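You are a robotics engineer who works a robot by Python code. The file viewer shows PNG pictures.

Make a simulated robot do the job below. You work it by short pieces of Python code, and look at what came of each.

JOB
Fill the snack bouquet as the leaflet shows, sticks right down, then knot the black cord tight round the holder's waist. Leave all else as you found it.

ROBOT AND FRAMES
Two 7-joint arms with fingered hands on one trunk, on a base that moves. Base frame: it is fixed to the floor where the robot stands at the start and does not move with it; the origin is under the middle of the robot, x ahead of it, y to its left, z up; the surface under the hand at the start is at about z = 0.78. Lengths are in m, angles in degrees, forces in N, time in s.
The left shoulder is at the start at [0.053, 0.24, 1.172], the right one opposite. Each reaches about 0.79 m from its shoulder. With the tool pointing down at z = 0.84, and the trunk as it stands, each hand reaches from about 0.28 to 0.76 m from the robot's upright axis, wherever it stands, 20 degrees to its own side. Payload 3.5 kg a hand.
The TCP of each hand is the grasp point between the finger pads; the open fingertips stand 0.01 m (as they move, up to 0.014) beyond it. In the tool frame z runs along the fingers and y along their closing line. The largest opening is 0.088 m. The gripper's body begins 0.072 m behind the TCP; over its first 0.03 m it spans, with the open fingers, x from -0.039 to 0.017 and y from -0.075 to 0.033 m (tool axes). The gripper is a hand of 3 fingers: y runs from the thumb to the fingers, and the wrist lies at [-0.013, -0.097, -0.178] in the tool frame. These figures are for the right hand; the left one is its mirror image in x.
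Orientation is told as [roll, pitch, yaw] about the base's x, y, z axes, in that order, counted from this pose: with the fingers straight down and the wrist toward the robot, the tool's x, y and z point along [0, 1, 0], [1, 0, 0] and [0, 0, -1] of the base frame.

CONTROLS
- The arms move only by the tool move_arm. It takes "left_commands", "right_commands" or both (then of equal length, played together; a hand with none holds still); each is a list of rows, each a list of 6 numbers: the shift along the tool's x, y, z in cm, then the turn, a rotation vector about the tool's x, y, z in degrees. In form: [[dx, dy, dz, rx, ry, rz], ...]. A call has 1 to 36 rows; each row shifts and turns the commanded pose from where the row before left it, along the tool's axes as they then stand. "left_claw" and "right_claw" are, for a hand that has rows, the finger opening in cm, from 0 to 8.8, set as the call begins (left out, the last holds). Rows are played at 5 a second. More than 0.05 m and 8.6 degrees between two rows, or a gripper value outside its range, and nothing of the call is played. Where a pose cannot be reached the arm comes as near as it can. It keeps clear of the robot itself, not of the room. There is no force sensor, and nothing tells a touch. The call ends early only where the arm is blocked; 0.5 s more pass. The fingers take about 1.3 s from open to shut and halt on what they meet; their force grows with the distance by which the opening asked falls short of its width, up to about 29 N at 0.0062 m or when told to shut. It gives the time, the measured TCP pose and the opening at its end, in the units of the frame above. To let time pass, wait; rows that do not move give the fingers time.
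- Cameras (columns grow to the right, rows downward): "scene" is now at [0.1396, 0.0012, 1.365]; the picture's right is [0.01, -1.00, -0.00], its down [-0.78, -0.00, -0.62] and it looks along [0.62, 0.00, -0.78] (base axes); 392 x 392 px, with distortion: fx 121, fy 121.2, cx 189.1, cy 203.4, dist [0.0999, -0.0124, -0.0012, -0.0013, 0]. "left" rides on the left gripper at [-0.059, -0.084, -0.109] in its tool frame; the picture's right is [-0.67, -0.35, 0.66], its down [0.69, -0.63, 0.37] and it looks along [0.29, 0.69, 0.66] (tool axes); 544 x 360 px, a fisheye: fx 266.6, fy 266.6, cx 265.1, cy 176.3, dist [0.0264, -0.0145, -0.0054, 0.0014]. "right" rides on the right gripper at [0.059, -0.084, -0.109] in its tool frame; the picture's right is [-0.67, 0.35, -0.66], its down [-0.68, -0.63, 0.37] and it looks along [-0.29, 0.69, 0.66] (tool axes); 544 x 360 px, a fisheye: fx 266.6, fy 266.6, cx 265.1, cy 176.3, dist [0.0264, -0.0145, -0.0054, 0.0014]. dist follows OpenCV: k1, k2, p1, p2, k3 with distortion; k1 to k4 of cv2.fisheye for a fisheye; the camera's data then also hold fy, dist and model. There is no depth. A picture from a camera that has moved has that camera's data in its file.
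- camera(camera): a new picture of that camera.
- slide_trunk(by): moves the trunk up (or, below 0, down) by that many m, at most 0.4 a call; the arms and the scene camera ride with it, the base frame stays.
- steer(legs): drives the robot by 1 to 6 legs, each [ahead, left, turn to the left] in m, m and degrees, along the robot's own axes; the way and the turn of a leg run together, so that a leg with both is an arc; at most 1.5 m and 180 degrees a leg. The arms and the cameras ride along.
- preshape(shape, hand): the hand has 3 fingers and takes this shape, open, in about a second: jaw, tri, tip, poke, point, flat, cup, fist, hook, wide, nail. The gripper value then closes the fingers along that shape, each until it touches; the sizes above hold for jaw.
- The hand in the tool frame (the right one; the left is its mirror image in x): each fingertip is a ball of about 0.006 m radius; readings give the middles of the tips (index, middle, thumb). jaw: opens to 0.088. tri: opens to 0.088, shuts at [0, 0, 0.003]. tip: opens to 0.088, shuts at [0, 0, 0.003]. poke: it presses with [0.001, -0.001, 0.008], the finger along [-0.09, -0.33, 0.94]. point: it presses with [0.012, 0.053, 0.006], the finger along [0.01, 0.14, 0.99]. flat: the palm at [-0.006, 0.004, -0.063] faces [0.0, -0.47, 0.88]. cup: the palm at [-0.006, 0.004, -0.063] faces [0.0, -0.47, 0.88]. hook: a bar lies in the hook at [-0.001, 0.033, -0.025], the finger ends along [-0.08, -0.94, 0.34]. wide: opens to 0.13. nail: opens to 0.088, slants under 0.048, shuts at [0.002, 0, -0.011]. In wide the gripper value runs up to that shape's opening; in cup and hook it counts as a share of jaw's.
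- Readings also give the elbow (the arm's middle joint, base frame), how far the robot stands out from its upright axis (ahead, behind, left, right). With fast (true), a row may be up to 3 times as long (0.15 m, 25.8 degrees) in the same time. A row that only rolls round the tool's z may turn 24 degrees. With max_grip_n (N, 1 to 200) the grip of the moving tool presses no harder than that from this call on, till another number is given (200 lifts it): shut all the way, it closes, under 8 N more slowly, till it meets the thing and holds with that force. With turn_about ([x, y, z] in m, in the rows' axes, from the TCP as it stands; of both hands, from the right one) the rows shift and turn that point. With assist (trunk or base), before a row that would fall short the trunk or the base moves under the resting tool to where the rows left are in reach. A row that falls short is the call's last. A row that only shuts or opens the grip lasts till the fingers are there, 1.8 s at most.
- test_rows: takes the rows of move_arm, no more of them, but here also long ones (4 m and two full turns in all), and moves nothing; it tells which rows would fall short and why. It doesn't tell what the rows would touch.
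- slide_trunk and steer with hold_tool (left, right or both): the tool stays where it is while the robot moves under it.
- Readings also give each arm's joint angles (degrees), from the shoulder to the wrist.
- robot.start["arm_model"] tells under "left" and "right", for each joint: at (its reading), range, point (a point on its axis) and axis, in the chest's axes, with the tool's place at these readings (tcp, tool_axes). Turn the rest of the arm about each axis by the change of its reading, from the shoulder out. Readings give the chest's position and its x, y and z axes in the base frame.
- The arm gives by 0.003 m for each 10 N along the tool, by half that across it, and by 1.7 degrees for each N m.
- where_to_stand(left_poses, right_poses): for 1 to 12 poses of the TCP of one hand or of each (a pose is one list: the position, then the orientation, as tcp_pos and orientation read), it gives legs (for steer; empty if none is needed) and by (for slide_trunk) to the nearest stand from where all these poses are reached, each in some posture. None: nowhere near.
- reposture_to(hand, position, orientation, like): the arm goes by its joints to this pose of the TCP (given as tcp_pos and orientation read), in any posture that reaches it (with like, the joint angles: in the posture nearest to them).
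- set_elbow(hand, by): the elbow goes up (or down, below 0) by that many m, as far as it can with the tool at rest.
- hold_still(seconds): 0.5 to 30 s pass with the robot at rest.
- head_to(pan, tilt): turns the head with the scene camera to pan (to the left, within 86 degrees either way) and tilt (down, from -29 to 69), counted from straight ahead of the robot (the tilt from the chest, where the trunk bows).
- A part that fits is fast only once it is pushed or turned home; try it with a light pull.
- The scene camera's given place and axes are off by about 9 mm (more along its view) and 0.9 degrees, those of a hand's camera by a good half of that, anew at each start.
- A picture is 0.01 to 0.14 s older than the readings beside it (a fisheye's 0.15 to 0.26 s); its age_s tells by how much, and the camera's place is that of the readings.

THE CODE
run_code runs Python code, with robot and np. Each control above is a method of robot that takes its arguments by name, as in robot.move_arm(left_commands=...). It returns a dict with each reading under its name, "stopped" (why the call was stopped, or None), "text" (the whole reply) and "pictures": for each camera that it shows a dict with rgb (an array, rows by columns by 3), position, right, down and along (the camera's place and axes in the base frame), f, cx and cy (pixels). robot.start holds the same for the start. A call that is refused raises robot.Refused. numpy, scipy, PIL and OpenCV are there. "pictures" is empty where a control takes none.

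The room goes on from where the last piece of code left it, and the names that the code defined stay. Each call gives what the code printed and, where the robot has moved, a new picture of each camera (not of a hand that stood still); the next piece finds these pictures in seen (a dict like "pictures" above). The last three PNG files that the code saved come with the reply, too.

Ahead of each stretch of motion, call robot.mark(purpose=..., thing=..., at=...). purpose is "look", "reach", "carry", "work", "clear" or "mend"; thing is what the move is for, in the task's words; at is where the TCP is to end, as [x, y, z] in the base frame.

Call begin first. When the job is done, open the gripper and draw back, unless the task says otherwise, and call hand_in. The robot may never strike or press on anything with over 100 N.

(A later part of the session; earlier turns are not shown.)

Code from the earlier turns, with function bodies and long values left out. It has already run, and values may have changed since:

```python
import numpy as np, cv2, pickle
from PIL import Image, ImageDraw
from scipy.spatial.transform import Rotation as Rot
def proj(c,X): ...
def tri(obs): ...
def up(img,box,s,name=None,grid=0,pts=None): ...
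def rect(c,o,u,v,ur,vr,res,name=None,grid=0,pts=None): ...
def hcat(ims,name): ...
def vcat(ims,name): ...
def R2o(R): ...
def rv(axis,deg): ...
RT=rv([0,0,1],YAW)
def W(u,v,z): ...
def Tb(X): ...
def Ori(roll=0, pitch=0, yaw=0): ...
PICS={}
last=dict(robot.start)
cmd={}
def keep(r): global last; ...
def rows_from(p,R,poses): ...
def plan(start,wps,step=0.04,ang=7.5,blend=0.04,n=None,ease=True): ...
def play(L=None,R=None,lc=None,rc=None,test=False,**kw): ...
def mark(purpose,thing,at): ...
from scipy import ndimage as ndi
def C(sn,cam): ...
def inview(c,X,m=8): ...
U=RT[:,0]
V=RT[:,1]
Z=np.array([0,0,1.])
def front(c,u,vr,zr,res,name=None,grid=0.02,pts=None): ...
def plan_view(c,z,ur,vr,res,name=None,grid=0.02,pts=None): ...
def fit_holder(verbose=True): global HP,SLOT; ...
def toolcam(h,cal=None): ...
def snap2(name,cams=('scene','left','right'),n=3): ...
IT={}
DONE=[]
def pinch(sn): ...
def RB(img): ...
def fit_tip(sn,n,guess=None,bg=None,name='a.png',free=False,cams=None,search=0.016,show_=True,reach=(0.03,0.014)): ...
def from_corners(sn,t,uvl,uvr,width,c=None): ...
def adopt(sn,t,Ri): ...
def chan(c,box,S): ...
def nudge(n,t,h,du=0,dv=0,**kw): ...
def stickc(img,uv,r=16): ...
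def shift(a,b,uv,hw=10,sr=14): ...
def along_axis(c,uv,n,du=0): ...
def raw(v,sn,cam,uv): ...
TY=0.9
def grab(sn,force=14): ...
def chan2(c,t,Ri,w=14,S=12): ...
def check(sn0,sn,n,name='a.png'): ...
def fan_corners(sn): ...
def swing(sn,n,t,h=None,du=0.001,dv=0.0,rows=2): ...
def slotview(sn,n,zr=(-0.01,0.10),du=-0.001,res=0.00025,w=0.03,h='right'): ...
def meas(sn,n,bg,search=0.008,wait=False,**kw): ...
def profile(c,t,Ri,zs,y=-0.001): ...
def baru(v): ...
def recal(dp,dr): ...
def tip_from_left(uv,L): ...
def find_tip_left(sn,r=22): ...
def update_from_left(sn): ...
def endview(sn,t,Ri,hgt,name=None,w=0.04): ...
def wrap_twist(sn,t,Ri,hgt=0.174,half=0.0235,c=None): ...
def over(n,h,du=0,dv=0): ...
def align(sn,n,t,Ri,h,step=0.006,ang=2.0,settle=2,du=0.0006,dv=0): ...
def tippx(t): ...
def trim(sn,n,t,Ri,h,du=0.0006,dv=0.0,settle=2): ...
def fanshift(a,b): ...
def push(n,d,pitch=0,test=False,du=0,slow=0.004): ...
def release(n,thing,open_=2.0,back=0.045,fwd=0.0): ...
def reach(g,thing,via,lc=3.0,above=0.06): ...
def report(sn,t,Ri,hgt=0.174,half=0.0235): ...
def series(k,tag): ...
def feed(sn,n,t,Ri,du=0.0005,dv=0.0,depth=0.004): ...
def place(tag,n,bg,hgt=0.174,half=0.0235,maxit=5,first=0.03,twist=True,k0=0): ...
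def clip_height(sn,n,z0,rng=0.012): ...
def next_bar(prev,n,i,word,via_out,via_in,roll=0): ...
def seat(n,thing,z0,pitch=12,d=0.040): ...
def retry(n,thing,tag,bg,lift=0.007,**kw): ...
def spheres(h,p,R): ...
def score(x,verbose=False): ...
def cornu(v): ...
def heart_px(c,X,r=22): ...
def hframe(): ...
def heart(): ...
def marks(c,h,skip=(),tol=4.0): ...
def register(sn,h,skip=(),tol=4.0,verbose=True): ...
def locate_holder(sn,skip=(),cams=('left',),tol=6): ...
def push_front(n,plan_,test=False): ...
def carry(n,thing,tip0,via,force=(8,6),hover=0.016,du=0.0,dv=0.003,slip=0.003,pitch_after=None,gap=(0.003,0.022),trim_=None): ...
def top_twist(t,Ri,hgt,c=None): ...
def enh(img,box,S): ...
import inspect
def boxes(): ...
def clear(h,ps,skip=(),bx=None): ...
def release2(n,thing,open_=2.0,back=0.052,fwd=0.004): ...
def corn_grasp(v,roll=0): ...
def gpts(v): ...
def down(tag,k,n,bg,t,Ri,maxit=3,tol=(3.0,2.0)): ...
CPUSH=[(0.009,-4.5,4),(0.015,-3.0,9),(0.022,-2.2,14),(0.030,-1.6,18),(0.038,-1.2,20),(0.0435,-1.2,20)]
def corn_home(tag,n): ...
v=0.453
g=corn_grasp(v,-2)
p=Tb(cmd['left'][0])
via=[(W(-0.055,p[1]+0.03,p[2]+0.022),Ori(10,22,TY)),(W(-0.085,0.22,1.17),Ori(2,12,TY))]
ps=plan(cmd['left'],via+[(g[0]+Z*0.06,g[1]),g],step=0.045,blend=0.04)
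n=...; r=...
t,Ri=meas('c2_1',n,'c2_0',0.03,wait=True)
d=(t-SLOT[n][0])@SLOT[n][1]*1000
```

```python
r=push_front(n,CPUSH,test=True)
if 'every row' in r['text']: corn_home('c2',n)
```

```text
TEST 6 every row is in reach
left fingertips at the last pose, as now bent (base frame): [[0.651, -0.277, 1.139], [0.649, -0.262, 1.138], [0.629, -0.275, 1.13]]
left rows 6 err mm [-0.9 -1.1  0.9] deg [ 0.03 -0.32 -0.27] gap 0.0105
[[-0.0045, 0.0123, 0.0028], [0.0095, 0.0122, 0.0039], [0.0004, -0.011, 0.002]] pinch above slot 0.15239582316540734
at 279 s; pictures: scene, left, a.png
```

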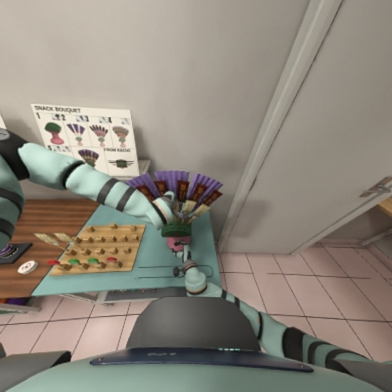

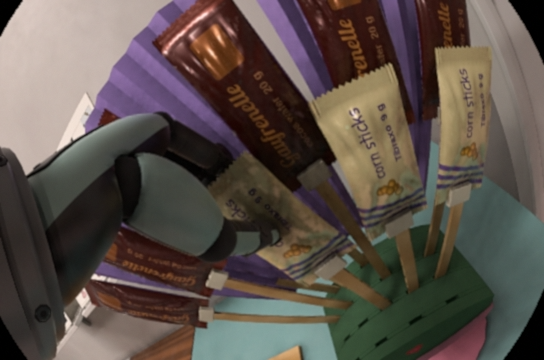

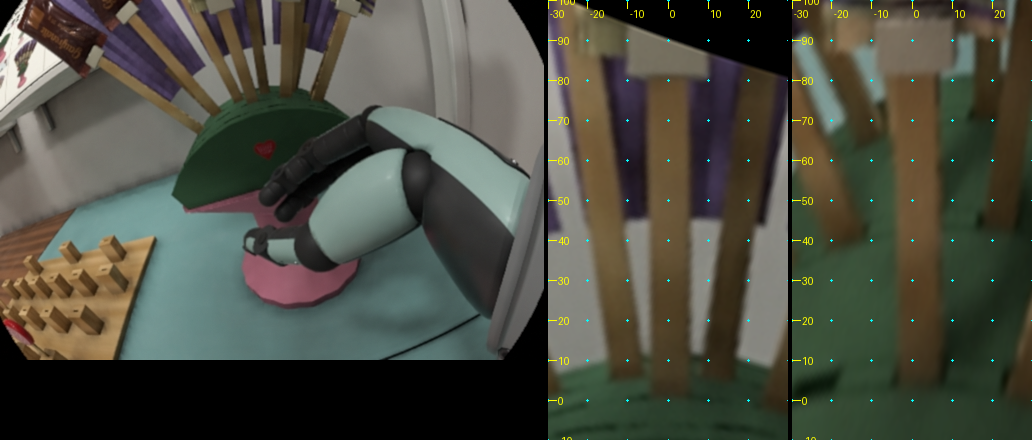

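```python
release2(n,'corn-stick bag')
v=0.528; g=corn_grasp(v,-3); p=Tb(cmd['left'][0]); print(p)
via=[(W(-0.055,p[1]+0.035,p[2]+0.015),Ori(0,22,TY)),(W(-0.085,0.30,1.15),Ori(-2,10,TY))]
ps=plan(cmd['left'],via+[(g[0]+Z*0.06,g[1]),g],step=0.045,blend=0.04)
print([clear('left',[q])[0] for q in ps]); r=play(L=ps,test=True)
if 'every row' in r['text']:
    n='C1'; r=reach(g,'corn-stick bag',via,lc=3.2)
    keep(robot.hold_still(seconds=0.5)); s=snap2('c1_0',('left','right'),n=3); c=C('c1_0','left')
    up(c['rgb'],(120,80,420,340),1.8,'a.png',pts=proj(c,np.array(gpts(v))))
    locate_holder('c2_dn',cams=('left',))
```

```text
left rows 5 err mm [-1.   1.  -1.9] deg [ 0.02 -0.22 -0.27] gap 0.0194
[-0.0203  0.0121  1.1906]
[0.0047, 0.0231, 0.0285, 0.0317, 0.0367, 0.0453, 0.0658, 0.0984, 0.1354, 0.1756, 0.2143, 0.2416, 0.2691, 0.2794, 0.283]
TEST 15 every row is in reach
left fingertips at the last pose, as now bent (base frame): [[0.532, 0.23, 0.986], [0.53, 0.244, 0.986], [0.499, 0.231, 0.986]]
left rows 16 err mm [1.7 2.2 0.1] deg [ 0.21 -0.2  -0.09] gap 0.0303
holder moved (mm,mm,deg) [-0.29 -0.03  0.03] {'left': 5} now [ 0.2 11.6] 1.68
at 285 s; pictures: scene, left, a.png
```

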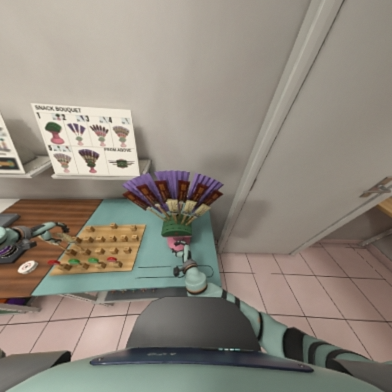

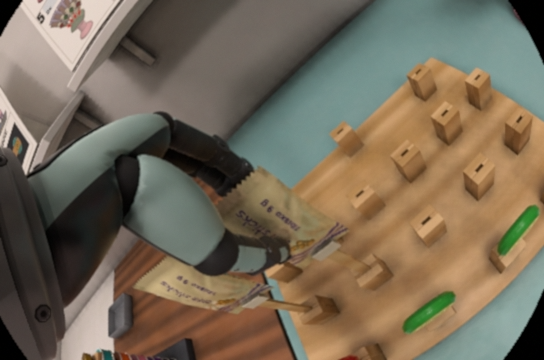

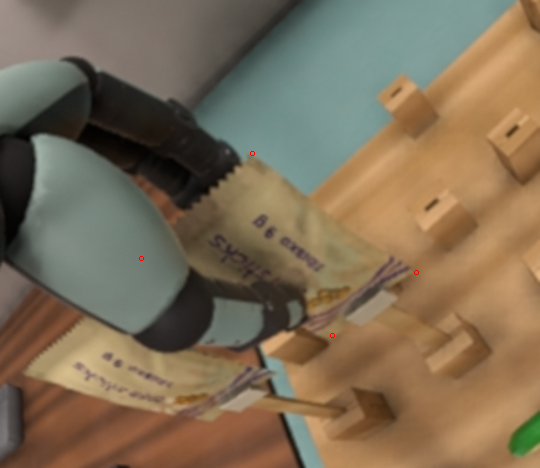

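```python
IT['lean']=-6
carry(n,'corn-stick bag',W(cornu(v)-0.0025,v+0.001,0.794),[(-0.075,0.33,0.94,-4),(-0.06,0.16,1.005,-10),(-0.04,0.08,1.012,-14)],hover=0.010,dv=0.001,pitch_after=4)
t,Ri=meas('c1_1',n,'c1_0',0.03,wait=True); print(last['left_fingertips'],top_twist(t,Ri,0.223))
d=(t-SLOT[n][0])@SLOT[n][1]*1000
if max(IT['rms'])<0.2 and abs(np.linalg.norm(t-pinch('c1_1'))-0.195)<0.005 and np.hypot(d[0],d[1])<12: down('c1',1,n,'c1_0',t,Ri)
```

```text
left rows 1 err mm [2.  2.5 0.2] deg [ 0.21 -0.2  -0.09] gap 0.0102
tips [[-0.0046, 0.0084, 0.004], [0.0093, 0.0097, 0.0034], [0.0002, -0.0147, 0.0037]]
left rows 4 err mm [ 1.6  1.1 -0.9] deg [ 0.21 -0.2  -0.09] gap 0.0075
left rows 15 err mm [ 1.7  0.6 -1.5] deg [-0.   -0.19 -0.27] gap 0.0096
  reg left 5 shift px [ 0.1 -0.2] rms 0.1
  reg right 1 shift px [ 2.  -0.8] rms 0.01
  tip: left 5.3  back -2.1  above 6.4 mm | rot [-5.7  0.9  0.2] | len 200.4 rms [np.float64(0.06), np.float64(0.11)]
[[-0.0066, 0.0082, 0.0043], [0.0093, 0.0097, 0.0034], [0.0017, -0.0142, 0.0011]] (np.float64(12.5), np.float64(6.9))
at 292 s; pictures: scene, left, a.png
```

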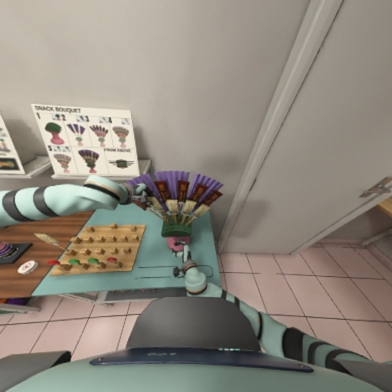

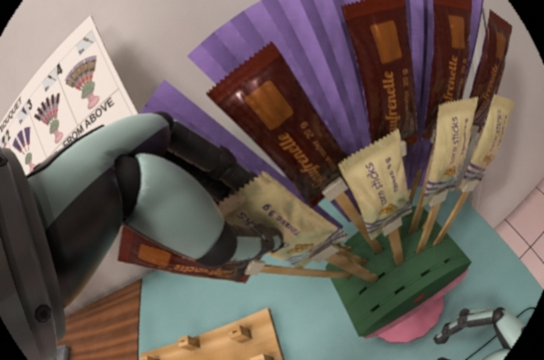

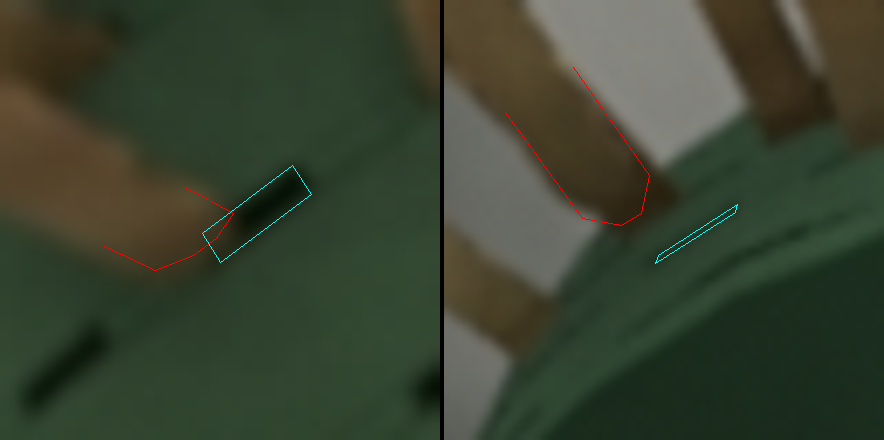

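```python
def twistview(sn,t,Ri,hgt=0.223,tws=(0,10)):
    c=register(sn,'left',skip=(n,),verbose=False); box=(195,140,375,300); S=3.2; im=up(np.clip(c['rgb']*1.4,0,255).astype(np.uint8),box,S); dr=ImageDraw.Draw(im)
    for tw,col in zip(tws,((255,0,0),(0,255,255))):
        R_=Ri@rv([0,0,1],tw)
        for hh,w,y in((hgt,0.0225,0),(0.1195,0.01,-0.003),(0.134,0.01,-0.003)):
            dr.line([tuple(q) for q in (proj(c,np.array([t-R_[:,2]*hh+R_[:,0]*x+R_[:,1]*y for x in np.linspace(-w,w,7)]))-[box[0]-.5,box[1]-.5])*S],fill=col)
    return im
t1,Ri1=t,Ri; n_=n; n='C2'; DONE.remove('C2')
t_,R_=fit_tip('c2_3','C2',bg='c2_0',guess=SLOT['C2'][0]+SLOT['C2'][1]@np.array([-0.8,0.8,-2.8])/1000,search=0.005,show_=False); a_=twistview('c2_3',t_,R_); DONE.append('C2'); n=n_
hcat([a_,twistview('c1_1',t1,Ri1)],'a.png')
```

```text
reg left 6 shift px [-0.1  0.1] rms 0.15
  reg right 1 shift px [ 0.8 -1.2] rms 0.01
  tip: left -0.8  back 0.8  above 2.8 mm | rot [-7.  -0.8  0.4] | len 194.5 rms [np.float64(0.06), np.float64(0.1)]
at 292 s; pictures: a.png
```

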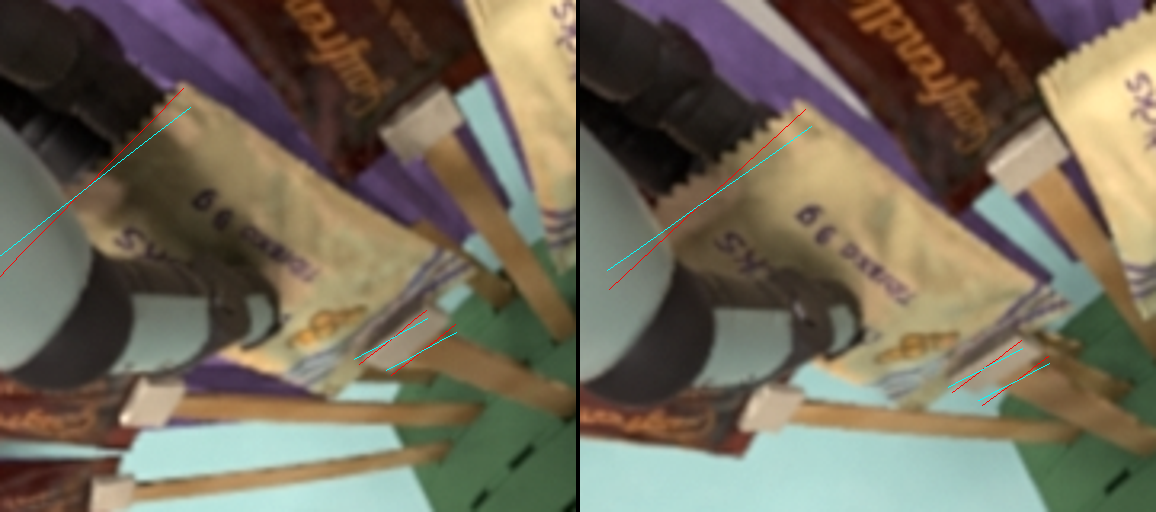

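```python
t,Ri=t1,Ri1
align('c1_1',n,t,Ri@rv([0,0,1],8),0.004,step=0.006,ang=3,settle=0,du=0.0)
t,Ri=meas('c1_2',n,'c1_0',0.012,wait=True,reach=(0.03,0.005)); print(last['left_fingertips'],top_twist(t,Ri,0.223))
e,Rs,a=SLOT[n]; d=(t-e)@Rs*1000
def feed_look(tag,sn,n,bg,t,Ri):
    Rs=SLOT[n][1]
    feed(sn,n,t,Ri,du=0.0,dv=0.0); keep(robot.hold_still(seconds=0.5)); check(sn,tag+'_in',n,name='b.png')
    t2,Ri2=fit_tip(tag+'_in',n,bg=bg,search=0.008,reach=(0.03,0.004),name='c.png',show_=False)
    IT['lean']=float(np.degrees(Rot.from_matrix(Rs.T@Ri2).as_rotvec())[0]); IT['in']=(t2,Ri2)
if max(IT['rms'])<0.2:
    if abs(d[0])<3 and abs(d[1])<2 and 0.5<-d[2]<6: feed_look('c1','c1_2',n,'c1_0',t,Ri)
    else: down('c1',2,n,'c1_0',t,Ri)
```

```text
left rows 3 err mm [1.1 1.9 1.5] deg [ 0.05 -0.32 -0.16] gap 0.0077
  reg left 5 shift px [0.3 0.1] rms 0.18
  reg right 1 shift px [ 1.7 -1.2] rms 0.01
  tip: left 3.3  back 6.5  above 4.0 mm | rot [-8.1  0.7 -0. ] | len 202.0 rms [np.float64(0.08), np.float64(0.12)]
[[-0.0066, 0.0082, 0.0043], [0.0093, 0.0097, 0.0034], [0.0001, -0.0144, 0.0035]] (np.float64(0.5), np.float64(6.6))
left rows 1 err mm [-1.   1.7 -1.6] deg [ 0.08 -0.09 -0.25] gap 0.0082
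  reg left 5 shift px [-0.8 -0.4] rms 0.18
  reg right 1 shift px [ 2.  -0.8] rms 0.01
  tip: left -2.1  back -5.5  above 5.4 mm | rot [-4.8 -1.   0. ] | len 198.4 rms [np.float64(0.06), np.float64(0.11)]
   [[-0.0053, 0.0092, 0.0043], [0.0093, 0.0097, 0.0034], [-0.0008, -0.014, 0.0028]]
left rows 1 err mm [-1.1  0.7 -1.3] deg [-0.03 -0.11 -0.11] gap 0.0085
  reg left 5 shift px [0. 0.] rms 0.07
  reg right 1 shift px [ 1.3 -1.3] rms 0.01
  tip: left -0.3  back 0.6  above 4.1 mm | rot [-6.6 -0.4 -0.1] | len 197.7 rms [np.float64(0.07), np.float64(0.12)]
   [[-0.0053, 0.0092, 0.0043], [0.0093, 0.0097, 0.0034], [-0.0008, -0.014, 0.0028]]
left rows 4 err mm [ 0.3  1.3 -0.9] deg [-0.1  -0.27 -0.07] gap 0.0088
slip px [[-0.3, 0.1, 0.9]] [[-0.0053, 0.0092, 0.0043], [0.0093, 0.0097, 0.0034], [0.0004, -0.0132, 0.0028]]
  reg left 5 shift px [-0.4 -0. ] rms 0.14
  reg right 1 shift px [ 1.5 -1.1] rms 0.01
  tip: left -0.5  back 0.0  above -0.2 mm | rot [-6.3 -0.3 -0.2] | len 193.5 rms [np.float64(0.08), np.float64(0.06)]
at 298 s; pictures: scene, left, a.png, b.png
```

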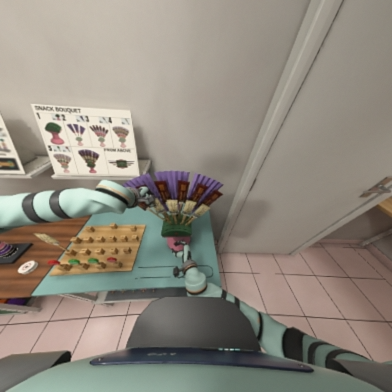

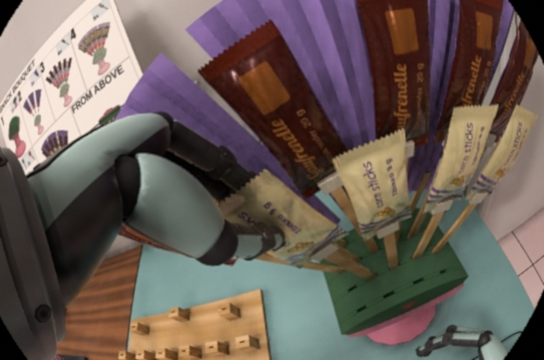

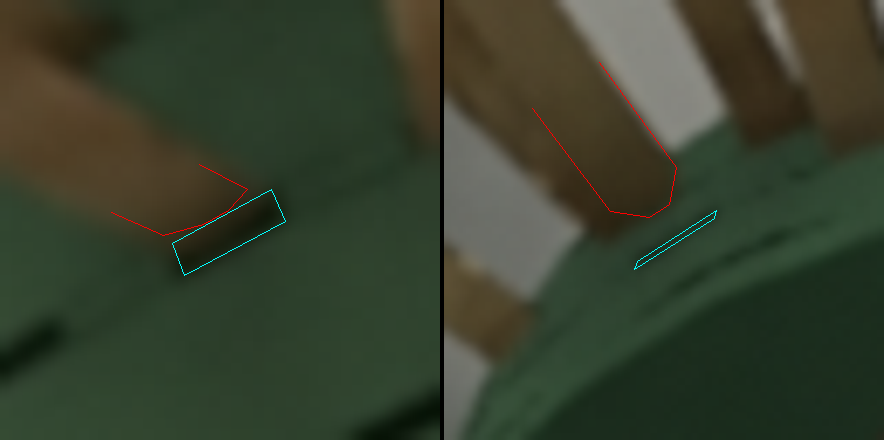

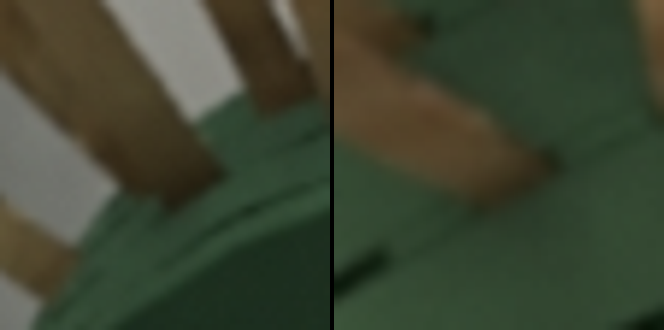

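```python
r=push_front(n,CPUSH,test=True)
if 'every row' in r['text']: corn_home('c1',n)
```

```text
TEST 6 every row is in reach
left fingertips at the last pose, as now bent (base frame): [[0.639, -0.212, 1.133], [0.636, -0.198, 1.129], [0.618, -0.215, 1.123]]
left rows 6 err mm [-2.6  3.5  1.6] deg [-0.06 -0.43  0.02] gap 0.0105
[[-0.0035, 0.0109, 0.0039], [0.0091, 0.0121, 0.0041], [0.001, -0.0122, 0.0017]] pinch above slot 0.15624003313698404
at 300 s; pictures: scene, left, a.png
```

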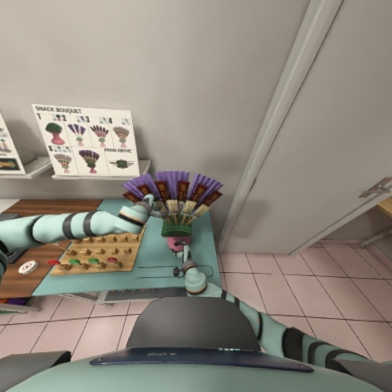

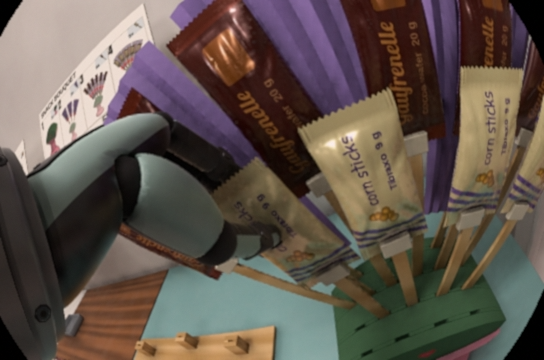

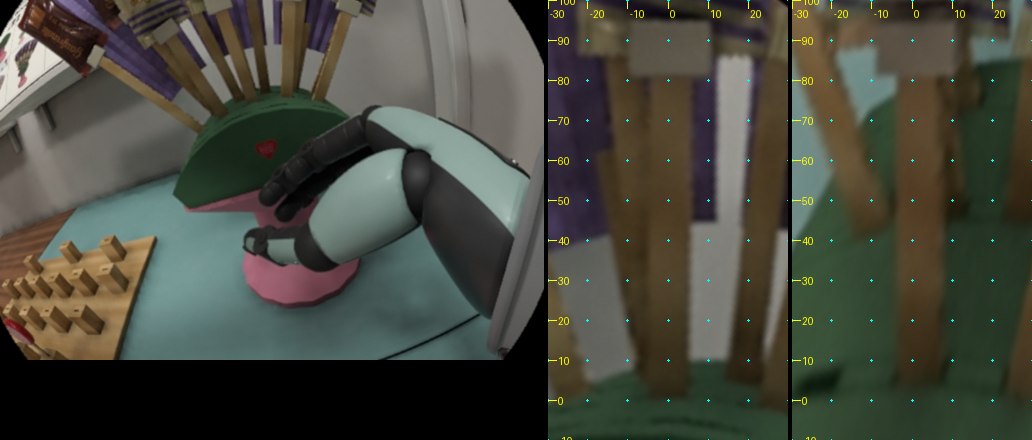

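```python
release2(n,'corn-stick bag')
v=0.603; g=corn_grasp(v,-3); p=Tb(cmd['left'][0]); print(p)
via=[(W(-0.055,p[1]+0.04,p[2]+0.008),Ori(-12,22,TY)),(W(-0.085,0.36,1.14),Ori(-6,10,TY))]
ps=plan(cmd['left'],via+[(g[0]+Z*0.06,g[1]),g],step=0.045,blend=0.04)
print([clear('left',[q])[0] for q in ps]); r=play(L=ps,test=True)
if 'every row' in r['text']:
    n='C0'; r=reach(g,'corn-stick bag',via,lc=3.2)
    keep(robot.hold_still(seconds=0.5)); s=snap2('c0_0',('left','right'),n=3); c=C('c0_0','left')
    up(c['rgb'],(120,80,420,340),1.8,'a.png',pts=proj(c,np.array(gpts(v))))
    locate_holder('c1_dn',cams=('left',))
```

```text
left rows 5 err mm [-0.5  2.1 -1.1] deg [-0.06 -0.11  0.06] gap 0.0207
[-0.0238  0.09    1.1825]
[0.0025, 0.0183, 0.0301, 0.0383, 0.0538, 0.0853, 0.1235, 0.1632, 0.2039, 0.2418, 0.2697, 0.3009, 0.332, 0.3426, 0.3456]
TEST 15 every row is in reach
left fingertips at the last pose, as now bent (base frame): [[0.523, 0.305, 0.986], [0.521, 0.319, 0.986], [0.489, 0.306, 0.985]]
left rows 16 err mm [ 2.3  1.2 -0.4] deg [ 0.01 -0.21  0.09] gap 0.0315
holder moved (mm,mm,deg) [-0.16  0.27 -0.19] {'left': 4} now [ 0.  11.9] 1.49
at 306 s; pictures: scene, left, a.png
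```

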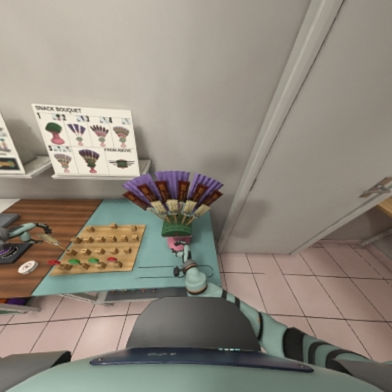

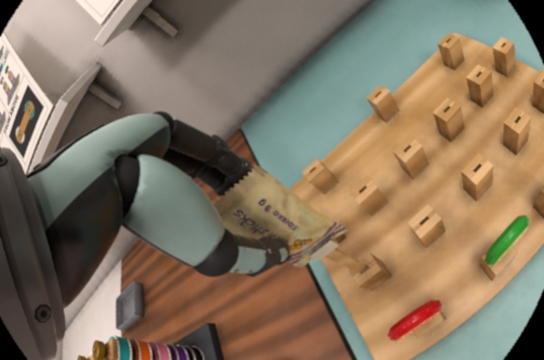

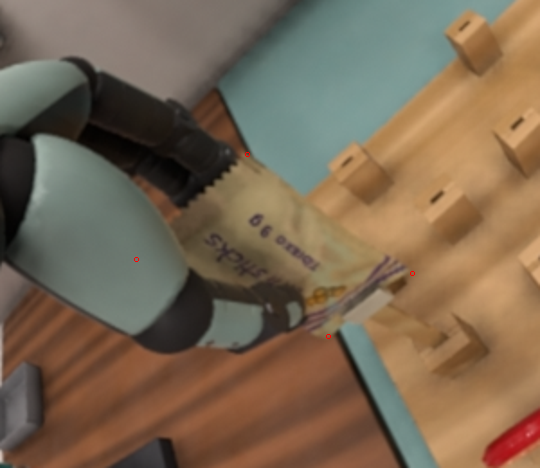

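```python
IT['lean']=-6
carry(n,'corn-stick bag',W(cornu(v)-0.0025,v+0.001,0.794),[(-0.075,0.40,0.925,-8),(-0.055,0.20,0.98,-22),(-0.035,0.11,0.997,-28)],hover=0.012,dv=0.001,pitch_after=4)
t,Ri=meas('c0_1',n,'c0_0',0.03,wait=True); tw=top_twist(t,Ri,0.223); print(last['left_fingertips'],tw)
d=(t-SLOT[n][0])@SLOT[n][1]*1000
if max(IT['rms'])<0.2 and abs(np.linalg.norm(t-pinch('c0_1'))-0.197)<0.006 and np.hypot(d[0],d[1])<12 and abs(tw[0]-3)<5: down('c0',1,n,'c0_0',t,Ri)
```

```text
left rows 1 err mm [ 2.3  1.3 -0.4] deg [ 0.01 -0.21  0.09] gap 0.0091
tips [[-0.0041, 0.009, 0.0037], [0.0089, 0.0088, 0.0034], [0.0001, -0.0151, 0.0027]]
left rows 4 err mm [-0.2  0.3 -1.5] deg [ 0.11 -0.    0.2 ] gap 0.0085
left rows 14 err mm [-1.5  1.  -0.9] deg [-0.13  0.06 -0.28] gap 0.0084
  reg left 4 shift px [-0.2 -0.3] rms 0.13
  reg right 1 shift px [ 1.9 -1.5] rms 0.01
  tip: left 1.6  back 1.1  above 13.5 mm | rot [-7.4 -0.7  0.3] | len 196.2 rms [np.float64(0.09), np.float64(0.09)]
[[-0.0051, 0.008, 0.0029], [0.0093, 0.0091, 0.0038], [0.0, -0.0135, 0.0035]] (np.float64(11.5), np.float64(1.8))
at 313 s; pictures: scene, left, a.png
```

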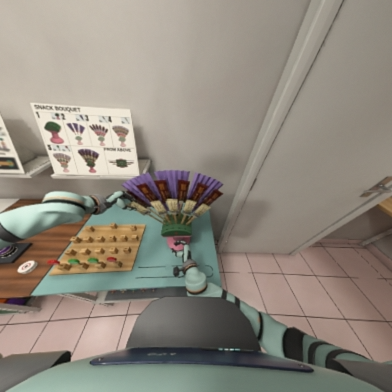

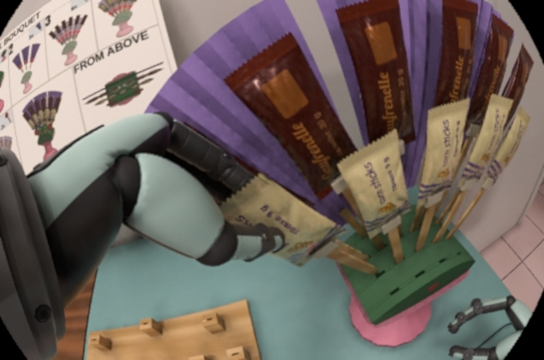

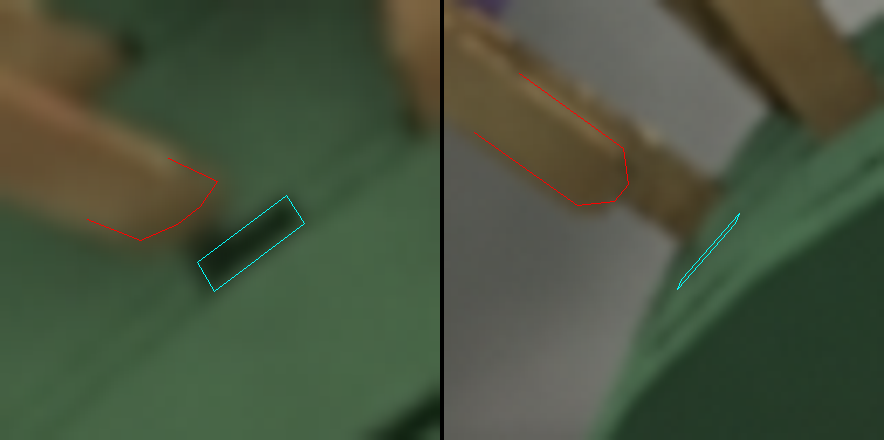

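```python
align('c0_1',n,t,Ri@rv([0,0,1],7),0.004,step=0.006,ang=3,settle=0,du=0.0)
t,Ri=meas('c0_2',n,'c0_0',0.012,wait=True,reach=(0.03,0.005)); print(last['left_fingertips'],top_twist(t,Ri,0.223))
e,Rs,a=SLOT[n]; d=(t-e)@Rs*1000
if max(IT['rms'])<0.2:
    if abs(d[0])<3 and abs(d[1])<2 and 0.5<-d[2]<6: feed_look('c0','c0_2',n,'c0_0',t,Ri)
    else: down('c0',2,n,'c0_0',t,Ri)
```

```text
left rows 3 err mm [0.9 1.8 1. ] deg [ 0.24 -0.09 -0.13] gap 0.0075
  reg left 4 shift px [-0.  -1.4] rms 0.09
  reg right 1 shift px [ 1.8 -1.6] rms 0.01
  tip: left -1.9  back -2.5  above 4.5 mm | rot [-4.9 -0.   0. ] | len 197.0 rms [np.float64(0.09), np.float64(0.06)]
[[-0.0051, 0.008, 0.0029], [0.0093, 0.0091, 0.0038], [0.0, -0.0135, 0.0035]] (np.float64(1.5), np.float64(1.2))
left rows 1 err mm [-0.4  2.4 -1.9] deg [ 0.07 -0.32 -0.22] gap 0.0075
  reg left 4 shift px [-0.2  0. ] rms 0.13
  reg right 1 shift px [ 1.9 -1.5] rms 0.01
  tip: left -0.1  back 0.6  above 2.9 mm | rot [-6.   0.   0.1] | len 196.0 rms [np.float64(0.1), np.float64(0.09)]
   [[-0.0051, 0.008, 0.0029], [0.0093, 0.0091, 0.0038], [0.0, -0.0135, 0.0035]]
left rows 4 err mm [ 0.2  1.8 -3. ] deg [ 0.03 -0.48 -0.13] gap 0.0075
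slip px [[0.1, 0.1, 1.0]] [[-0.0051, 0.008, 0.0029], [0.0093, 0.0091, 0.0038], [0.0, -0.0135, 0.0035]]
  reg left 4 shift px [ 0.2 -0.7] rms 0.14
  reg right 1 shift px [ 1.9 -1.5] rms 0.01
  tip: left -0.3  back -0.4  above -0.2 mm | rot [-5.7  0.2  0.1] | len 191.2 rms [np.float64(0.1), np.float64(0.08)]
at 317 s; pictures: scene, left, a.png, b.png
```

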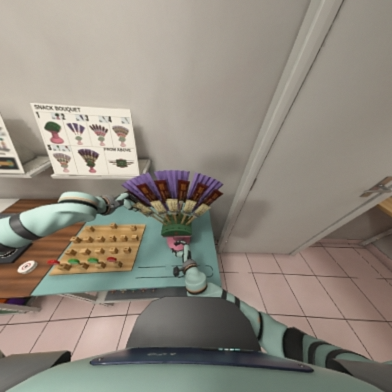

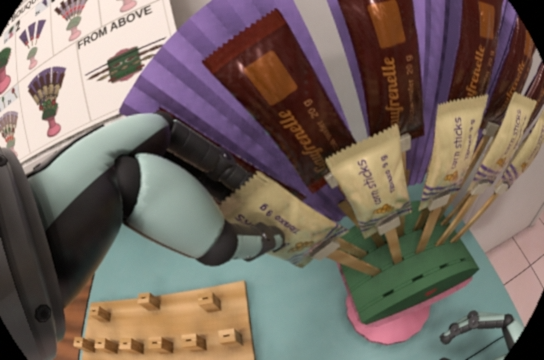

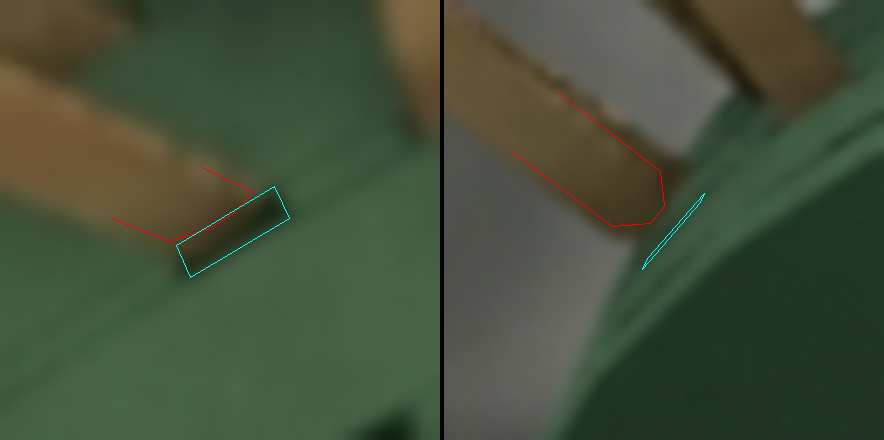

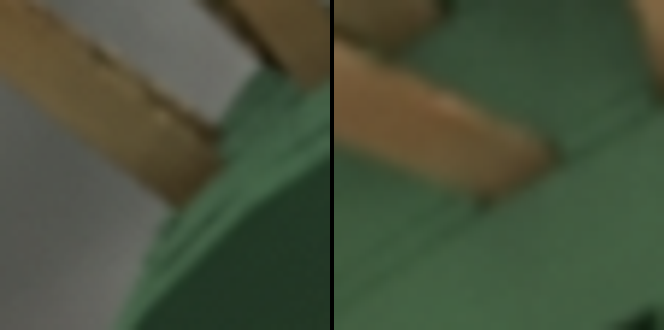

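```python
r=push_front(n,CPUSH,test=True)
if 'every row' in r['text']: corn_home('c0',n)
ims=[front(C(*k),-0.157,(0.27,0.62),(0.79,0.93),0.0004,grid=0.01) for k in (('s0','left'),('c1_0','left'),('c2_0','left'))]
vcat(ims,'b.png')
```

```text
TEST 6 every row is in reach
left fingertips at the last pose, as now bent (base frame): [[0.631, -0.152, 1.107], [0.629, -0.139, 1.1], [0.61, -0.157, 1.098]]
left rows 6 err mm [-1.7  5.1  1. ] deg [-0.25 -0.25 -0.03] gap 0.0076
[[-0.0061, 0.0099, 0.0056], [0.0094, 0.0117, 0.0038], [0.0012, -0.0126, 0.0017]] pinch above slot 0.15616385332410637
at 319 s; pictures: scene, left, a.png, b.png
```

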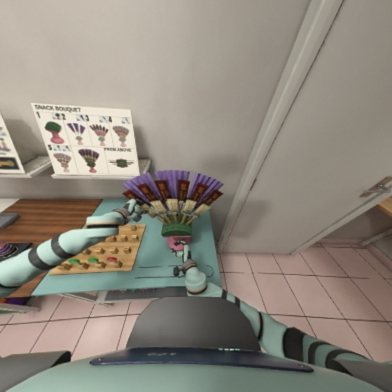

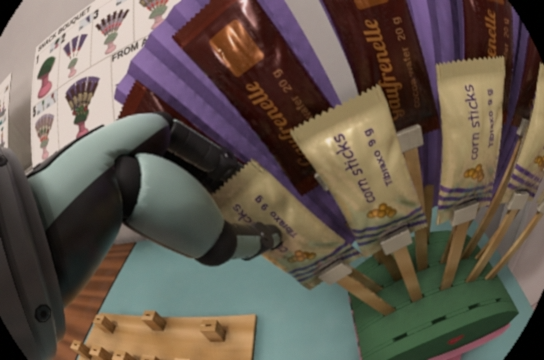

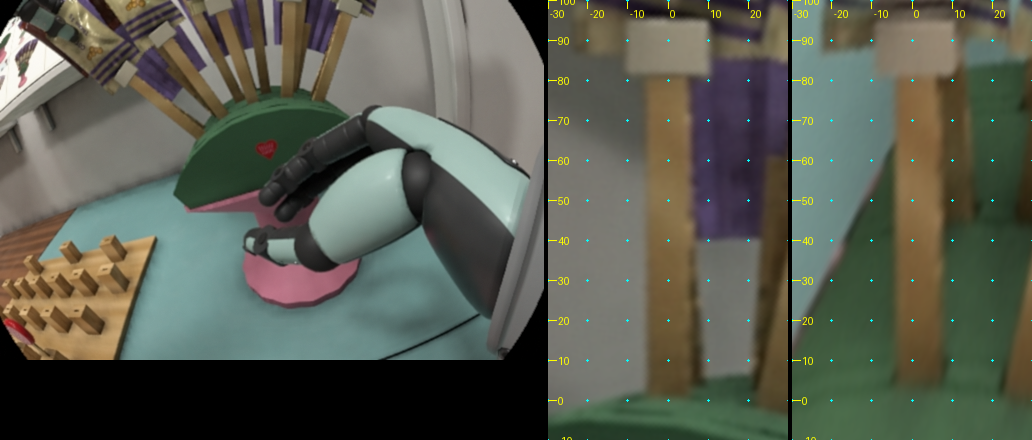

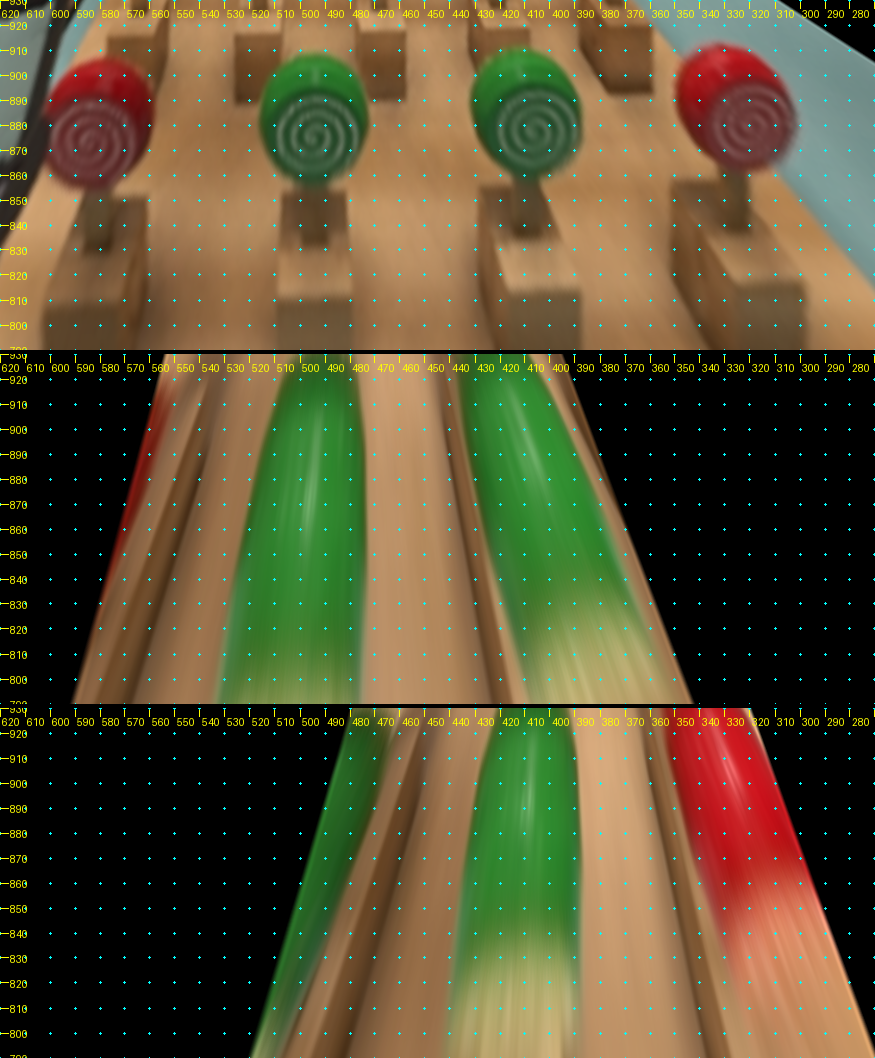

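```python
LV=[0.578,0.495,0.412,0.329]; LOL={}; MS={}
def lolmask(c,X,col):
    f=cv2.GaussianBlur(c['rgb'],(0,0),0.6).astype(float); R_,G_,B_=f[...,0],f[...,1],f[...,2]
    m=((R_>1.7*G_)&(R_>50)&(B_>0.75*G_)) if col=='r' else ((G_>1.25*R_)&(G_>1.25*B_))
    lab,k=ndi.label(ndi.binary_fill_holes(ndi.binary_closing(m,iterations=2))); uv=proj(c,X)
    yy,xx=np.nonzero(lab); 
    if len(xx)==0: return None
    i=np.argmin((xx-uv[0])**2+(yy-uv[1])**2)
    if np.hypot(xx[i]-uv[0],yy[i]-uv[1])>8: return None
    mm=lab==lab[yy[i],xx[i]]; yy,xx=np.nonzero(mm)
    if xx.min()<3 or yy.min()<3 or xx.max()>540 or yy.max()>356 or len(xx)>4000: return None
    cn=max(cv2.findContours(mm.astype(np.uint8),cv2.RETR_EXTERNAL,cv2.CHAIN_APPROX_NONE)[0],key=len)[:,0].astype(float)
    return np.array([xx.mean(),yy.mean()]),len(xx),cn
views=[(s_,'left') for s_ in PICS if s_ in('s0','s1','s2','s4') or s_.endswith('_0')]+[('s0','right'),('s1','right')]
for v_,col in zip(LV,'rggr'):
    X=W(-0.157,v_,0.882); obs=[]; nm=[]
    for k in views:
        if k[1] not in PICS[k[0]]: continue
        c=C(*k)
        if not inview(c,X,12): continue
        m=lolmask(c,X,col)
        if m is not None and m[1]>150: obs.append((c,m[0])); nm.append((k[0],m[1])); MS[(v_,)+k]=m
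    X,e_=tri(obs); ok=[np.linalg.norm(q)<3 for q in e_]
    X2,e2=tri([o for o,k in zip(obs,ok) if k]); LOL[v_]=X2
    print(v_,Tb(X2).round(4),[(a,b.tolist()) for a,b in zip(nm,[np.round(proj(c,X2)-u,1) for c,u in obs])])
ims=[plan_view(C(s_,'left'),0.882,(-0.20,-0.11),(0.28,0.62),0.0004) for s_ in('c0_0','c1_0','c2_0','c3_0')] if False else []
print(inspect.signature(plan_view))
```

```text
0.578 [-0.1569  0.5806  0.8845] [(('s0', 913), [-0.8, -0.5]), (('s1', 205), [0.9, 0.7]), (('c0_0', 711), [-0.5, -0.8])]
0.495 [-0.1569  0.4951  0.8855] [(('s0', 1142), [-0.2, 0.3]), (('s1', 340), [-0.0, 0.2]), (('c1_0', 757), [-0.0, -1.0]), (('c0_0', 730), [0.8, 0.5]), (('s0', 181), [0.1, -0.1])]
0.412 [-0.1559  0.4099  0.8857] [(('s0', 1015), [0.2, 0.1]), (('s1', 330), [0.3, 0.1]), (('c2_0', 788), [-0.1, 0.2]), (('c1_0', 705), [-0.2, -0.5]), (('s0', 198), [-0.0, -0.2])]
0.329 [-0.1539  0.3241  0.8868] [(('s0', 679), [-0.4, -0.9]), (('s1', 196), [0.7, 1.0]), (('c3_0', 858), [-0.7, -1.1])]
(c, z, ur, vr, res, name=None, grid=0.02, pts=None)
at 319 s; pictures: none, as the robot has not moved
```

```python
ims=[plan_view(C(s_,'left'),0.886,(-0.19,-0.125),(v_-0.04,v_+0.04),0.00025,grid=0.01) for s_,v_ in(('c0_0',0.58),('c1_0',0.495),('c2_0',0.41),('c3_0',0.324))]
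hcat(ims,'a.png')
print([Tb(C(s_,'left')['position']).round(3) for s_ in('c0_0','c1_0','c2_0','c3_0')])
c=C('s2','left') if 's2' in PICS else None
best=[]
for s_ in PICS:
    if 'left' in PICS[s_] and s_.startswith(('c0','c1')):
        pass
Image.fromarray(PICS['c0_3']['left']['rgb']).crop((0,0,200,200)).resize((800,800),Image.BICUBIC).save('b.png')
```

```text
[array([-0.176,  0.55 ,  1.088]), array([-0.175,  0.476,  1.089]), array([-0.175,  0.398,  1.086]), array([-0.173,  0.318,  1.085])]
at 319 s; pictures: a.png, b.png
```

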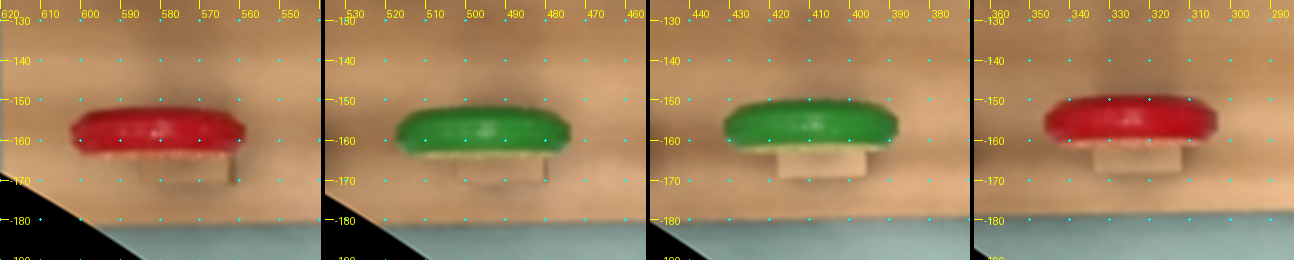

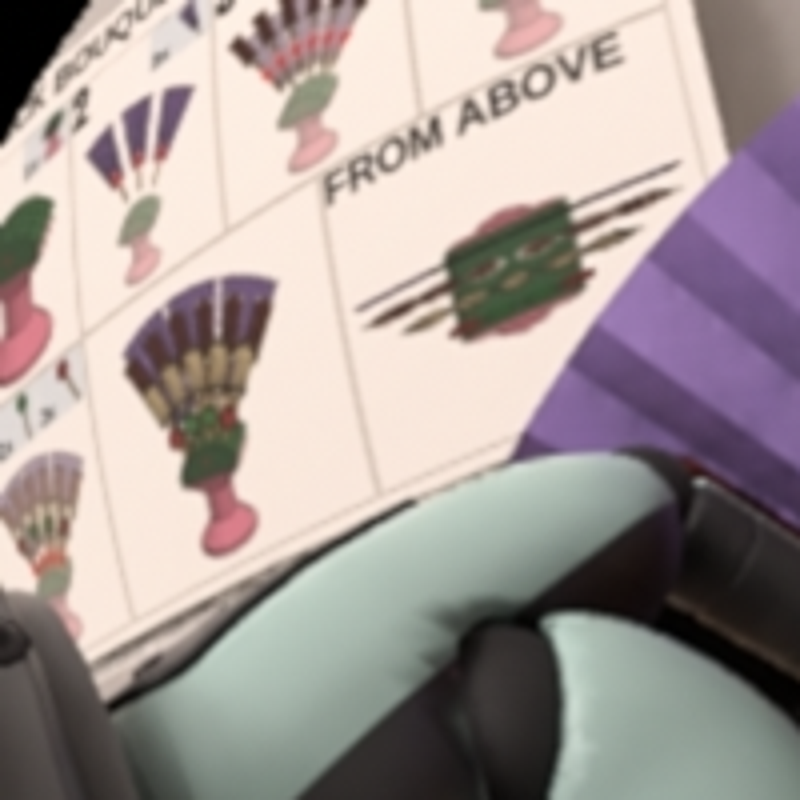

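```python
tc=toolcam('left'); tc['rgb']=np.clip(PICS['c0_0']['left']['rgb']*1.6,0,255).astype(np.uint8)
a_=rect(tc,[-0.005,0,0],[0,1,0],[0,0,1],(-0.03,0.07),(-0.10,0.02),0.00025,grid=0.01)
tc['rgb']=np.clip(PICS['c3_1']['left']['rgb']*1.6,0,255).astype(np.uint8)
b_=rect(tc,[-0.005,0,0],[0,1,0],[0,0,1],(-0.03,0.07),(-0.10,0.02),0.00025,grid=0.01)
hcat([a_,b_],'a.png')
def hh(L,R):
    X,r=spheres('left',*L); Y,s_=spheres('right',*R); D=np.linalg.norm(X[:,None]-Y[None],axis=2)-r[:,None]-s_[None]; i,j=np.unravel_index(np.argmin(D),D.shape); return round(float(D[i,j]),3),int(i),int(j)
for k in('P3','P2','P1','P0'):
    e,Rs,a=SLOT[k]; T=(e-Rs[:,2]*0.052,Rs@rv([1,0,0],-31)); 
    print(k,Tb(T[0]).round(3),R2o(RT.T@T[1]).round(0),hh(T,cmd['right']),clear('left',[T]))
    r=robot.test_rows(left_commands=rows_from(*cmd['left'],[T])); print(r['text'][:200])
```

```text
P3 [-0.04  -0.064  1.019] [ 32. -27. -14.] (0.037, 2, 2) (-0.0086, 'C4', 0, 6)
every row is in reach
left fingertips at the last pose, as now bent (base frame): [[0.634, -0.355, 1.015], [0.633, -0.343, 1.024], [0.611, -0.348, 1.01]]
P2 [-0.041 -0.015  1.036] [ 11. -31.  -4.] (0.018, 2, 0) (-0.0086, 'C3', 0, 6)
every row is in reach
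left fingertips at the last pose, as now bent (base frame): [[0.627, -0.307, 1.034], [0.626, -0.293, 1.038], [0.605, -0.302, 1.026]]
P1 [-0.043  0.037  1.036] [-11. -31.   7.] (0.024, 0, 0) (-0.0086, 'C1', 0, 6)
every row is in reach
left fingertips at the last pose, as now bent (base frame): [[0.62, -0.256, 1.036], [0.619, -0.241, 1.035], [0.598, -0.254, 1.026]]
P0 [-0.044  0.085  1.019] [-32. -27.  17.] (0.04, 0, 0) (0.0064, 'C1', 0, 6)
every row is in reach
left fingertips at the last pose, as now bent (base frame): [[0.613, -0.207, 1.021], [0.612, -0.193, 1.016], [0.592, -0.208, 1.01]]
at 319 s; pictures: scene, a.png
```

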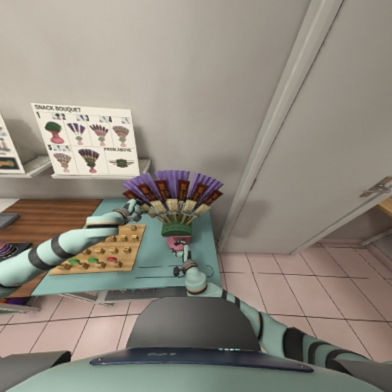

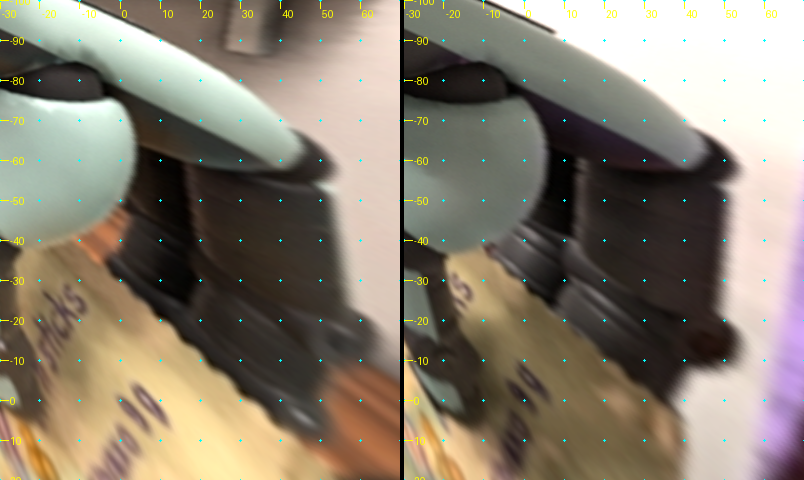

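```python
release2(n,'corn-stick bag')
LP={'P3':(-0.1545,0.3243),'P2':(-0.1557,0.4099),'P1':(-0.157,0.4951),'P0':(-0.158,0.5806)}
def lol_grasp(k,roll=0): return (W(LP[k][0],LP[k][1],0.889),Ori(roll,4,TY))
n='P3'; g=lol_grasp(n,5); p=Tb(cmd['left'][0]); print(p)
via=[(W(-0.06,p[1]+0.04,p[2]-0.005),Ori(-22,20,TY)),(W(-0.14,0.29,1.02),Ori(0,8,TY))]
ps=plan(cmd['left'],via+[(g[0]+Z*0.05,g[1]),g],step=0.045,blend=0.04)
OB3=(cmd['right'][0]-Z*0.025-U*0.008-V*0.01,cmd['right'][1])
rs=plan(cmd['right'],[OB3],n=len(ps))
print([clear('left',[q])[0] for q in ps]); r=play(L=ps,R=rs,test=True)
if 'every row' in r['text']:
    mark('reach','red lollipop',g[0]); r=play(L=ps+[ps[-1]],R=rs,lc=3.2)
    keep(robot.hold_still(seconds=0.5)); s=snap2('p3_0',('left','right'),n=3); c=C('p3_0','left')
    def lpts(k): return np.array([W(LP[k][0],LP[k][1]+0.022*np.sin(a),0.8858+0.022*np.cos(a)) for a in np.radians(np.arange(0,360,30))])
    up(c['rgb'],(120,80,420,340),1.8,'a.png',pts=proj(c,lpts(n)))
    locate_holder('c0_dn',cams=('left',))
```

```text
left rows 5 err mm [-0.4  1.9 -1.4] deg [-0.15  0.01 -0.17] gap 0.0211
[-0.0252  0.1625  1.1518]
[0.0016, 0.0164, 0.0385, 0.0696, 0.0994, 0.1296, 0.1568, 0.1856, 0.2055, 0.2143]
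TEST 10 every row is in reach
left fingertips at the last pose, as now bent (base frame): [[0.482, 0.019, 0.885], [0.481, 0.033, 0.885], [0.45, 0.02, 0.884]]
right fingertips at the last pose, as now bent (base frame): [[0.536, -0.295, 0.93], [0.535, -0.301, 0.918], [0.51, -0.288, 0.923]]
left rows 11 err mm [0.4 1.8 0.1] deg [-0.21 -0.32 -0.17] gap 0.0324
right rows 11 err mm [ 0.2 -1.3  0.4] deg [-0.    0.22  0.12] gap 0.0143
holder moved (mm,mm,deg) [-0.08  0.16  0.35] {'left': 4} now [-0.1 12.1] 1.83
at 323 s; pictures: scene, right, left, a.png
```

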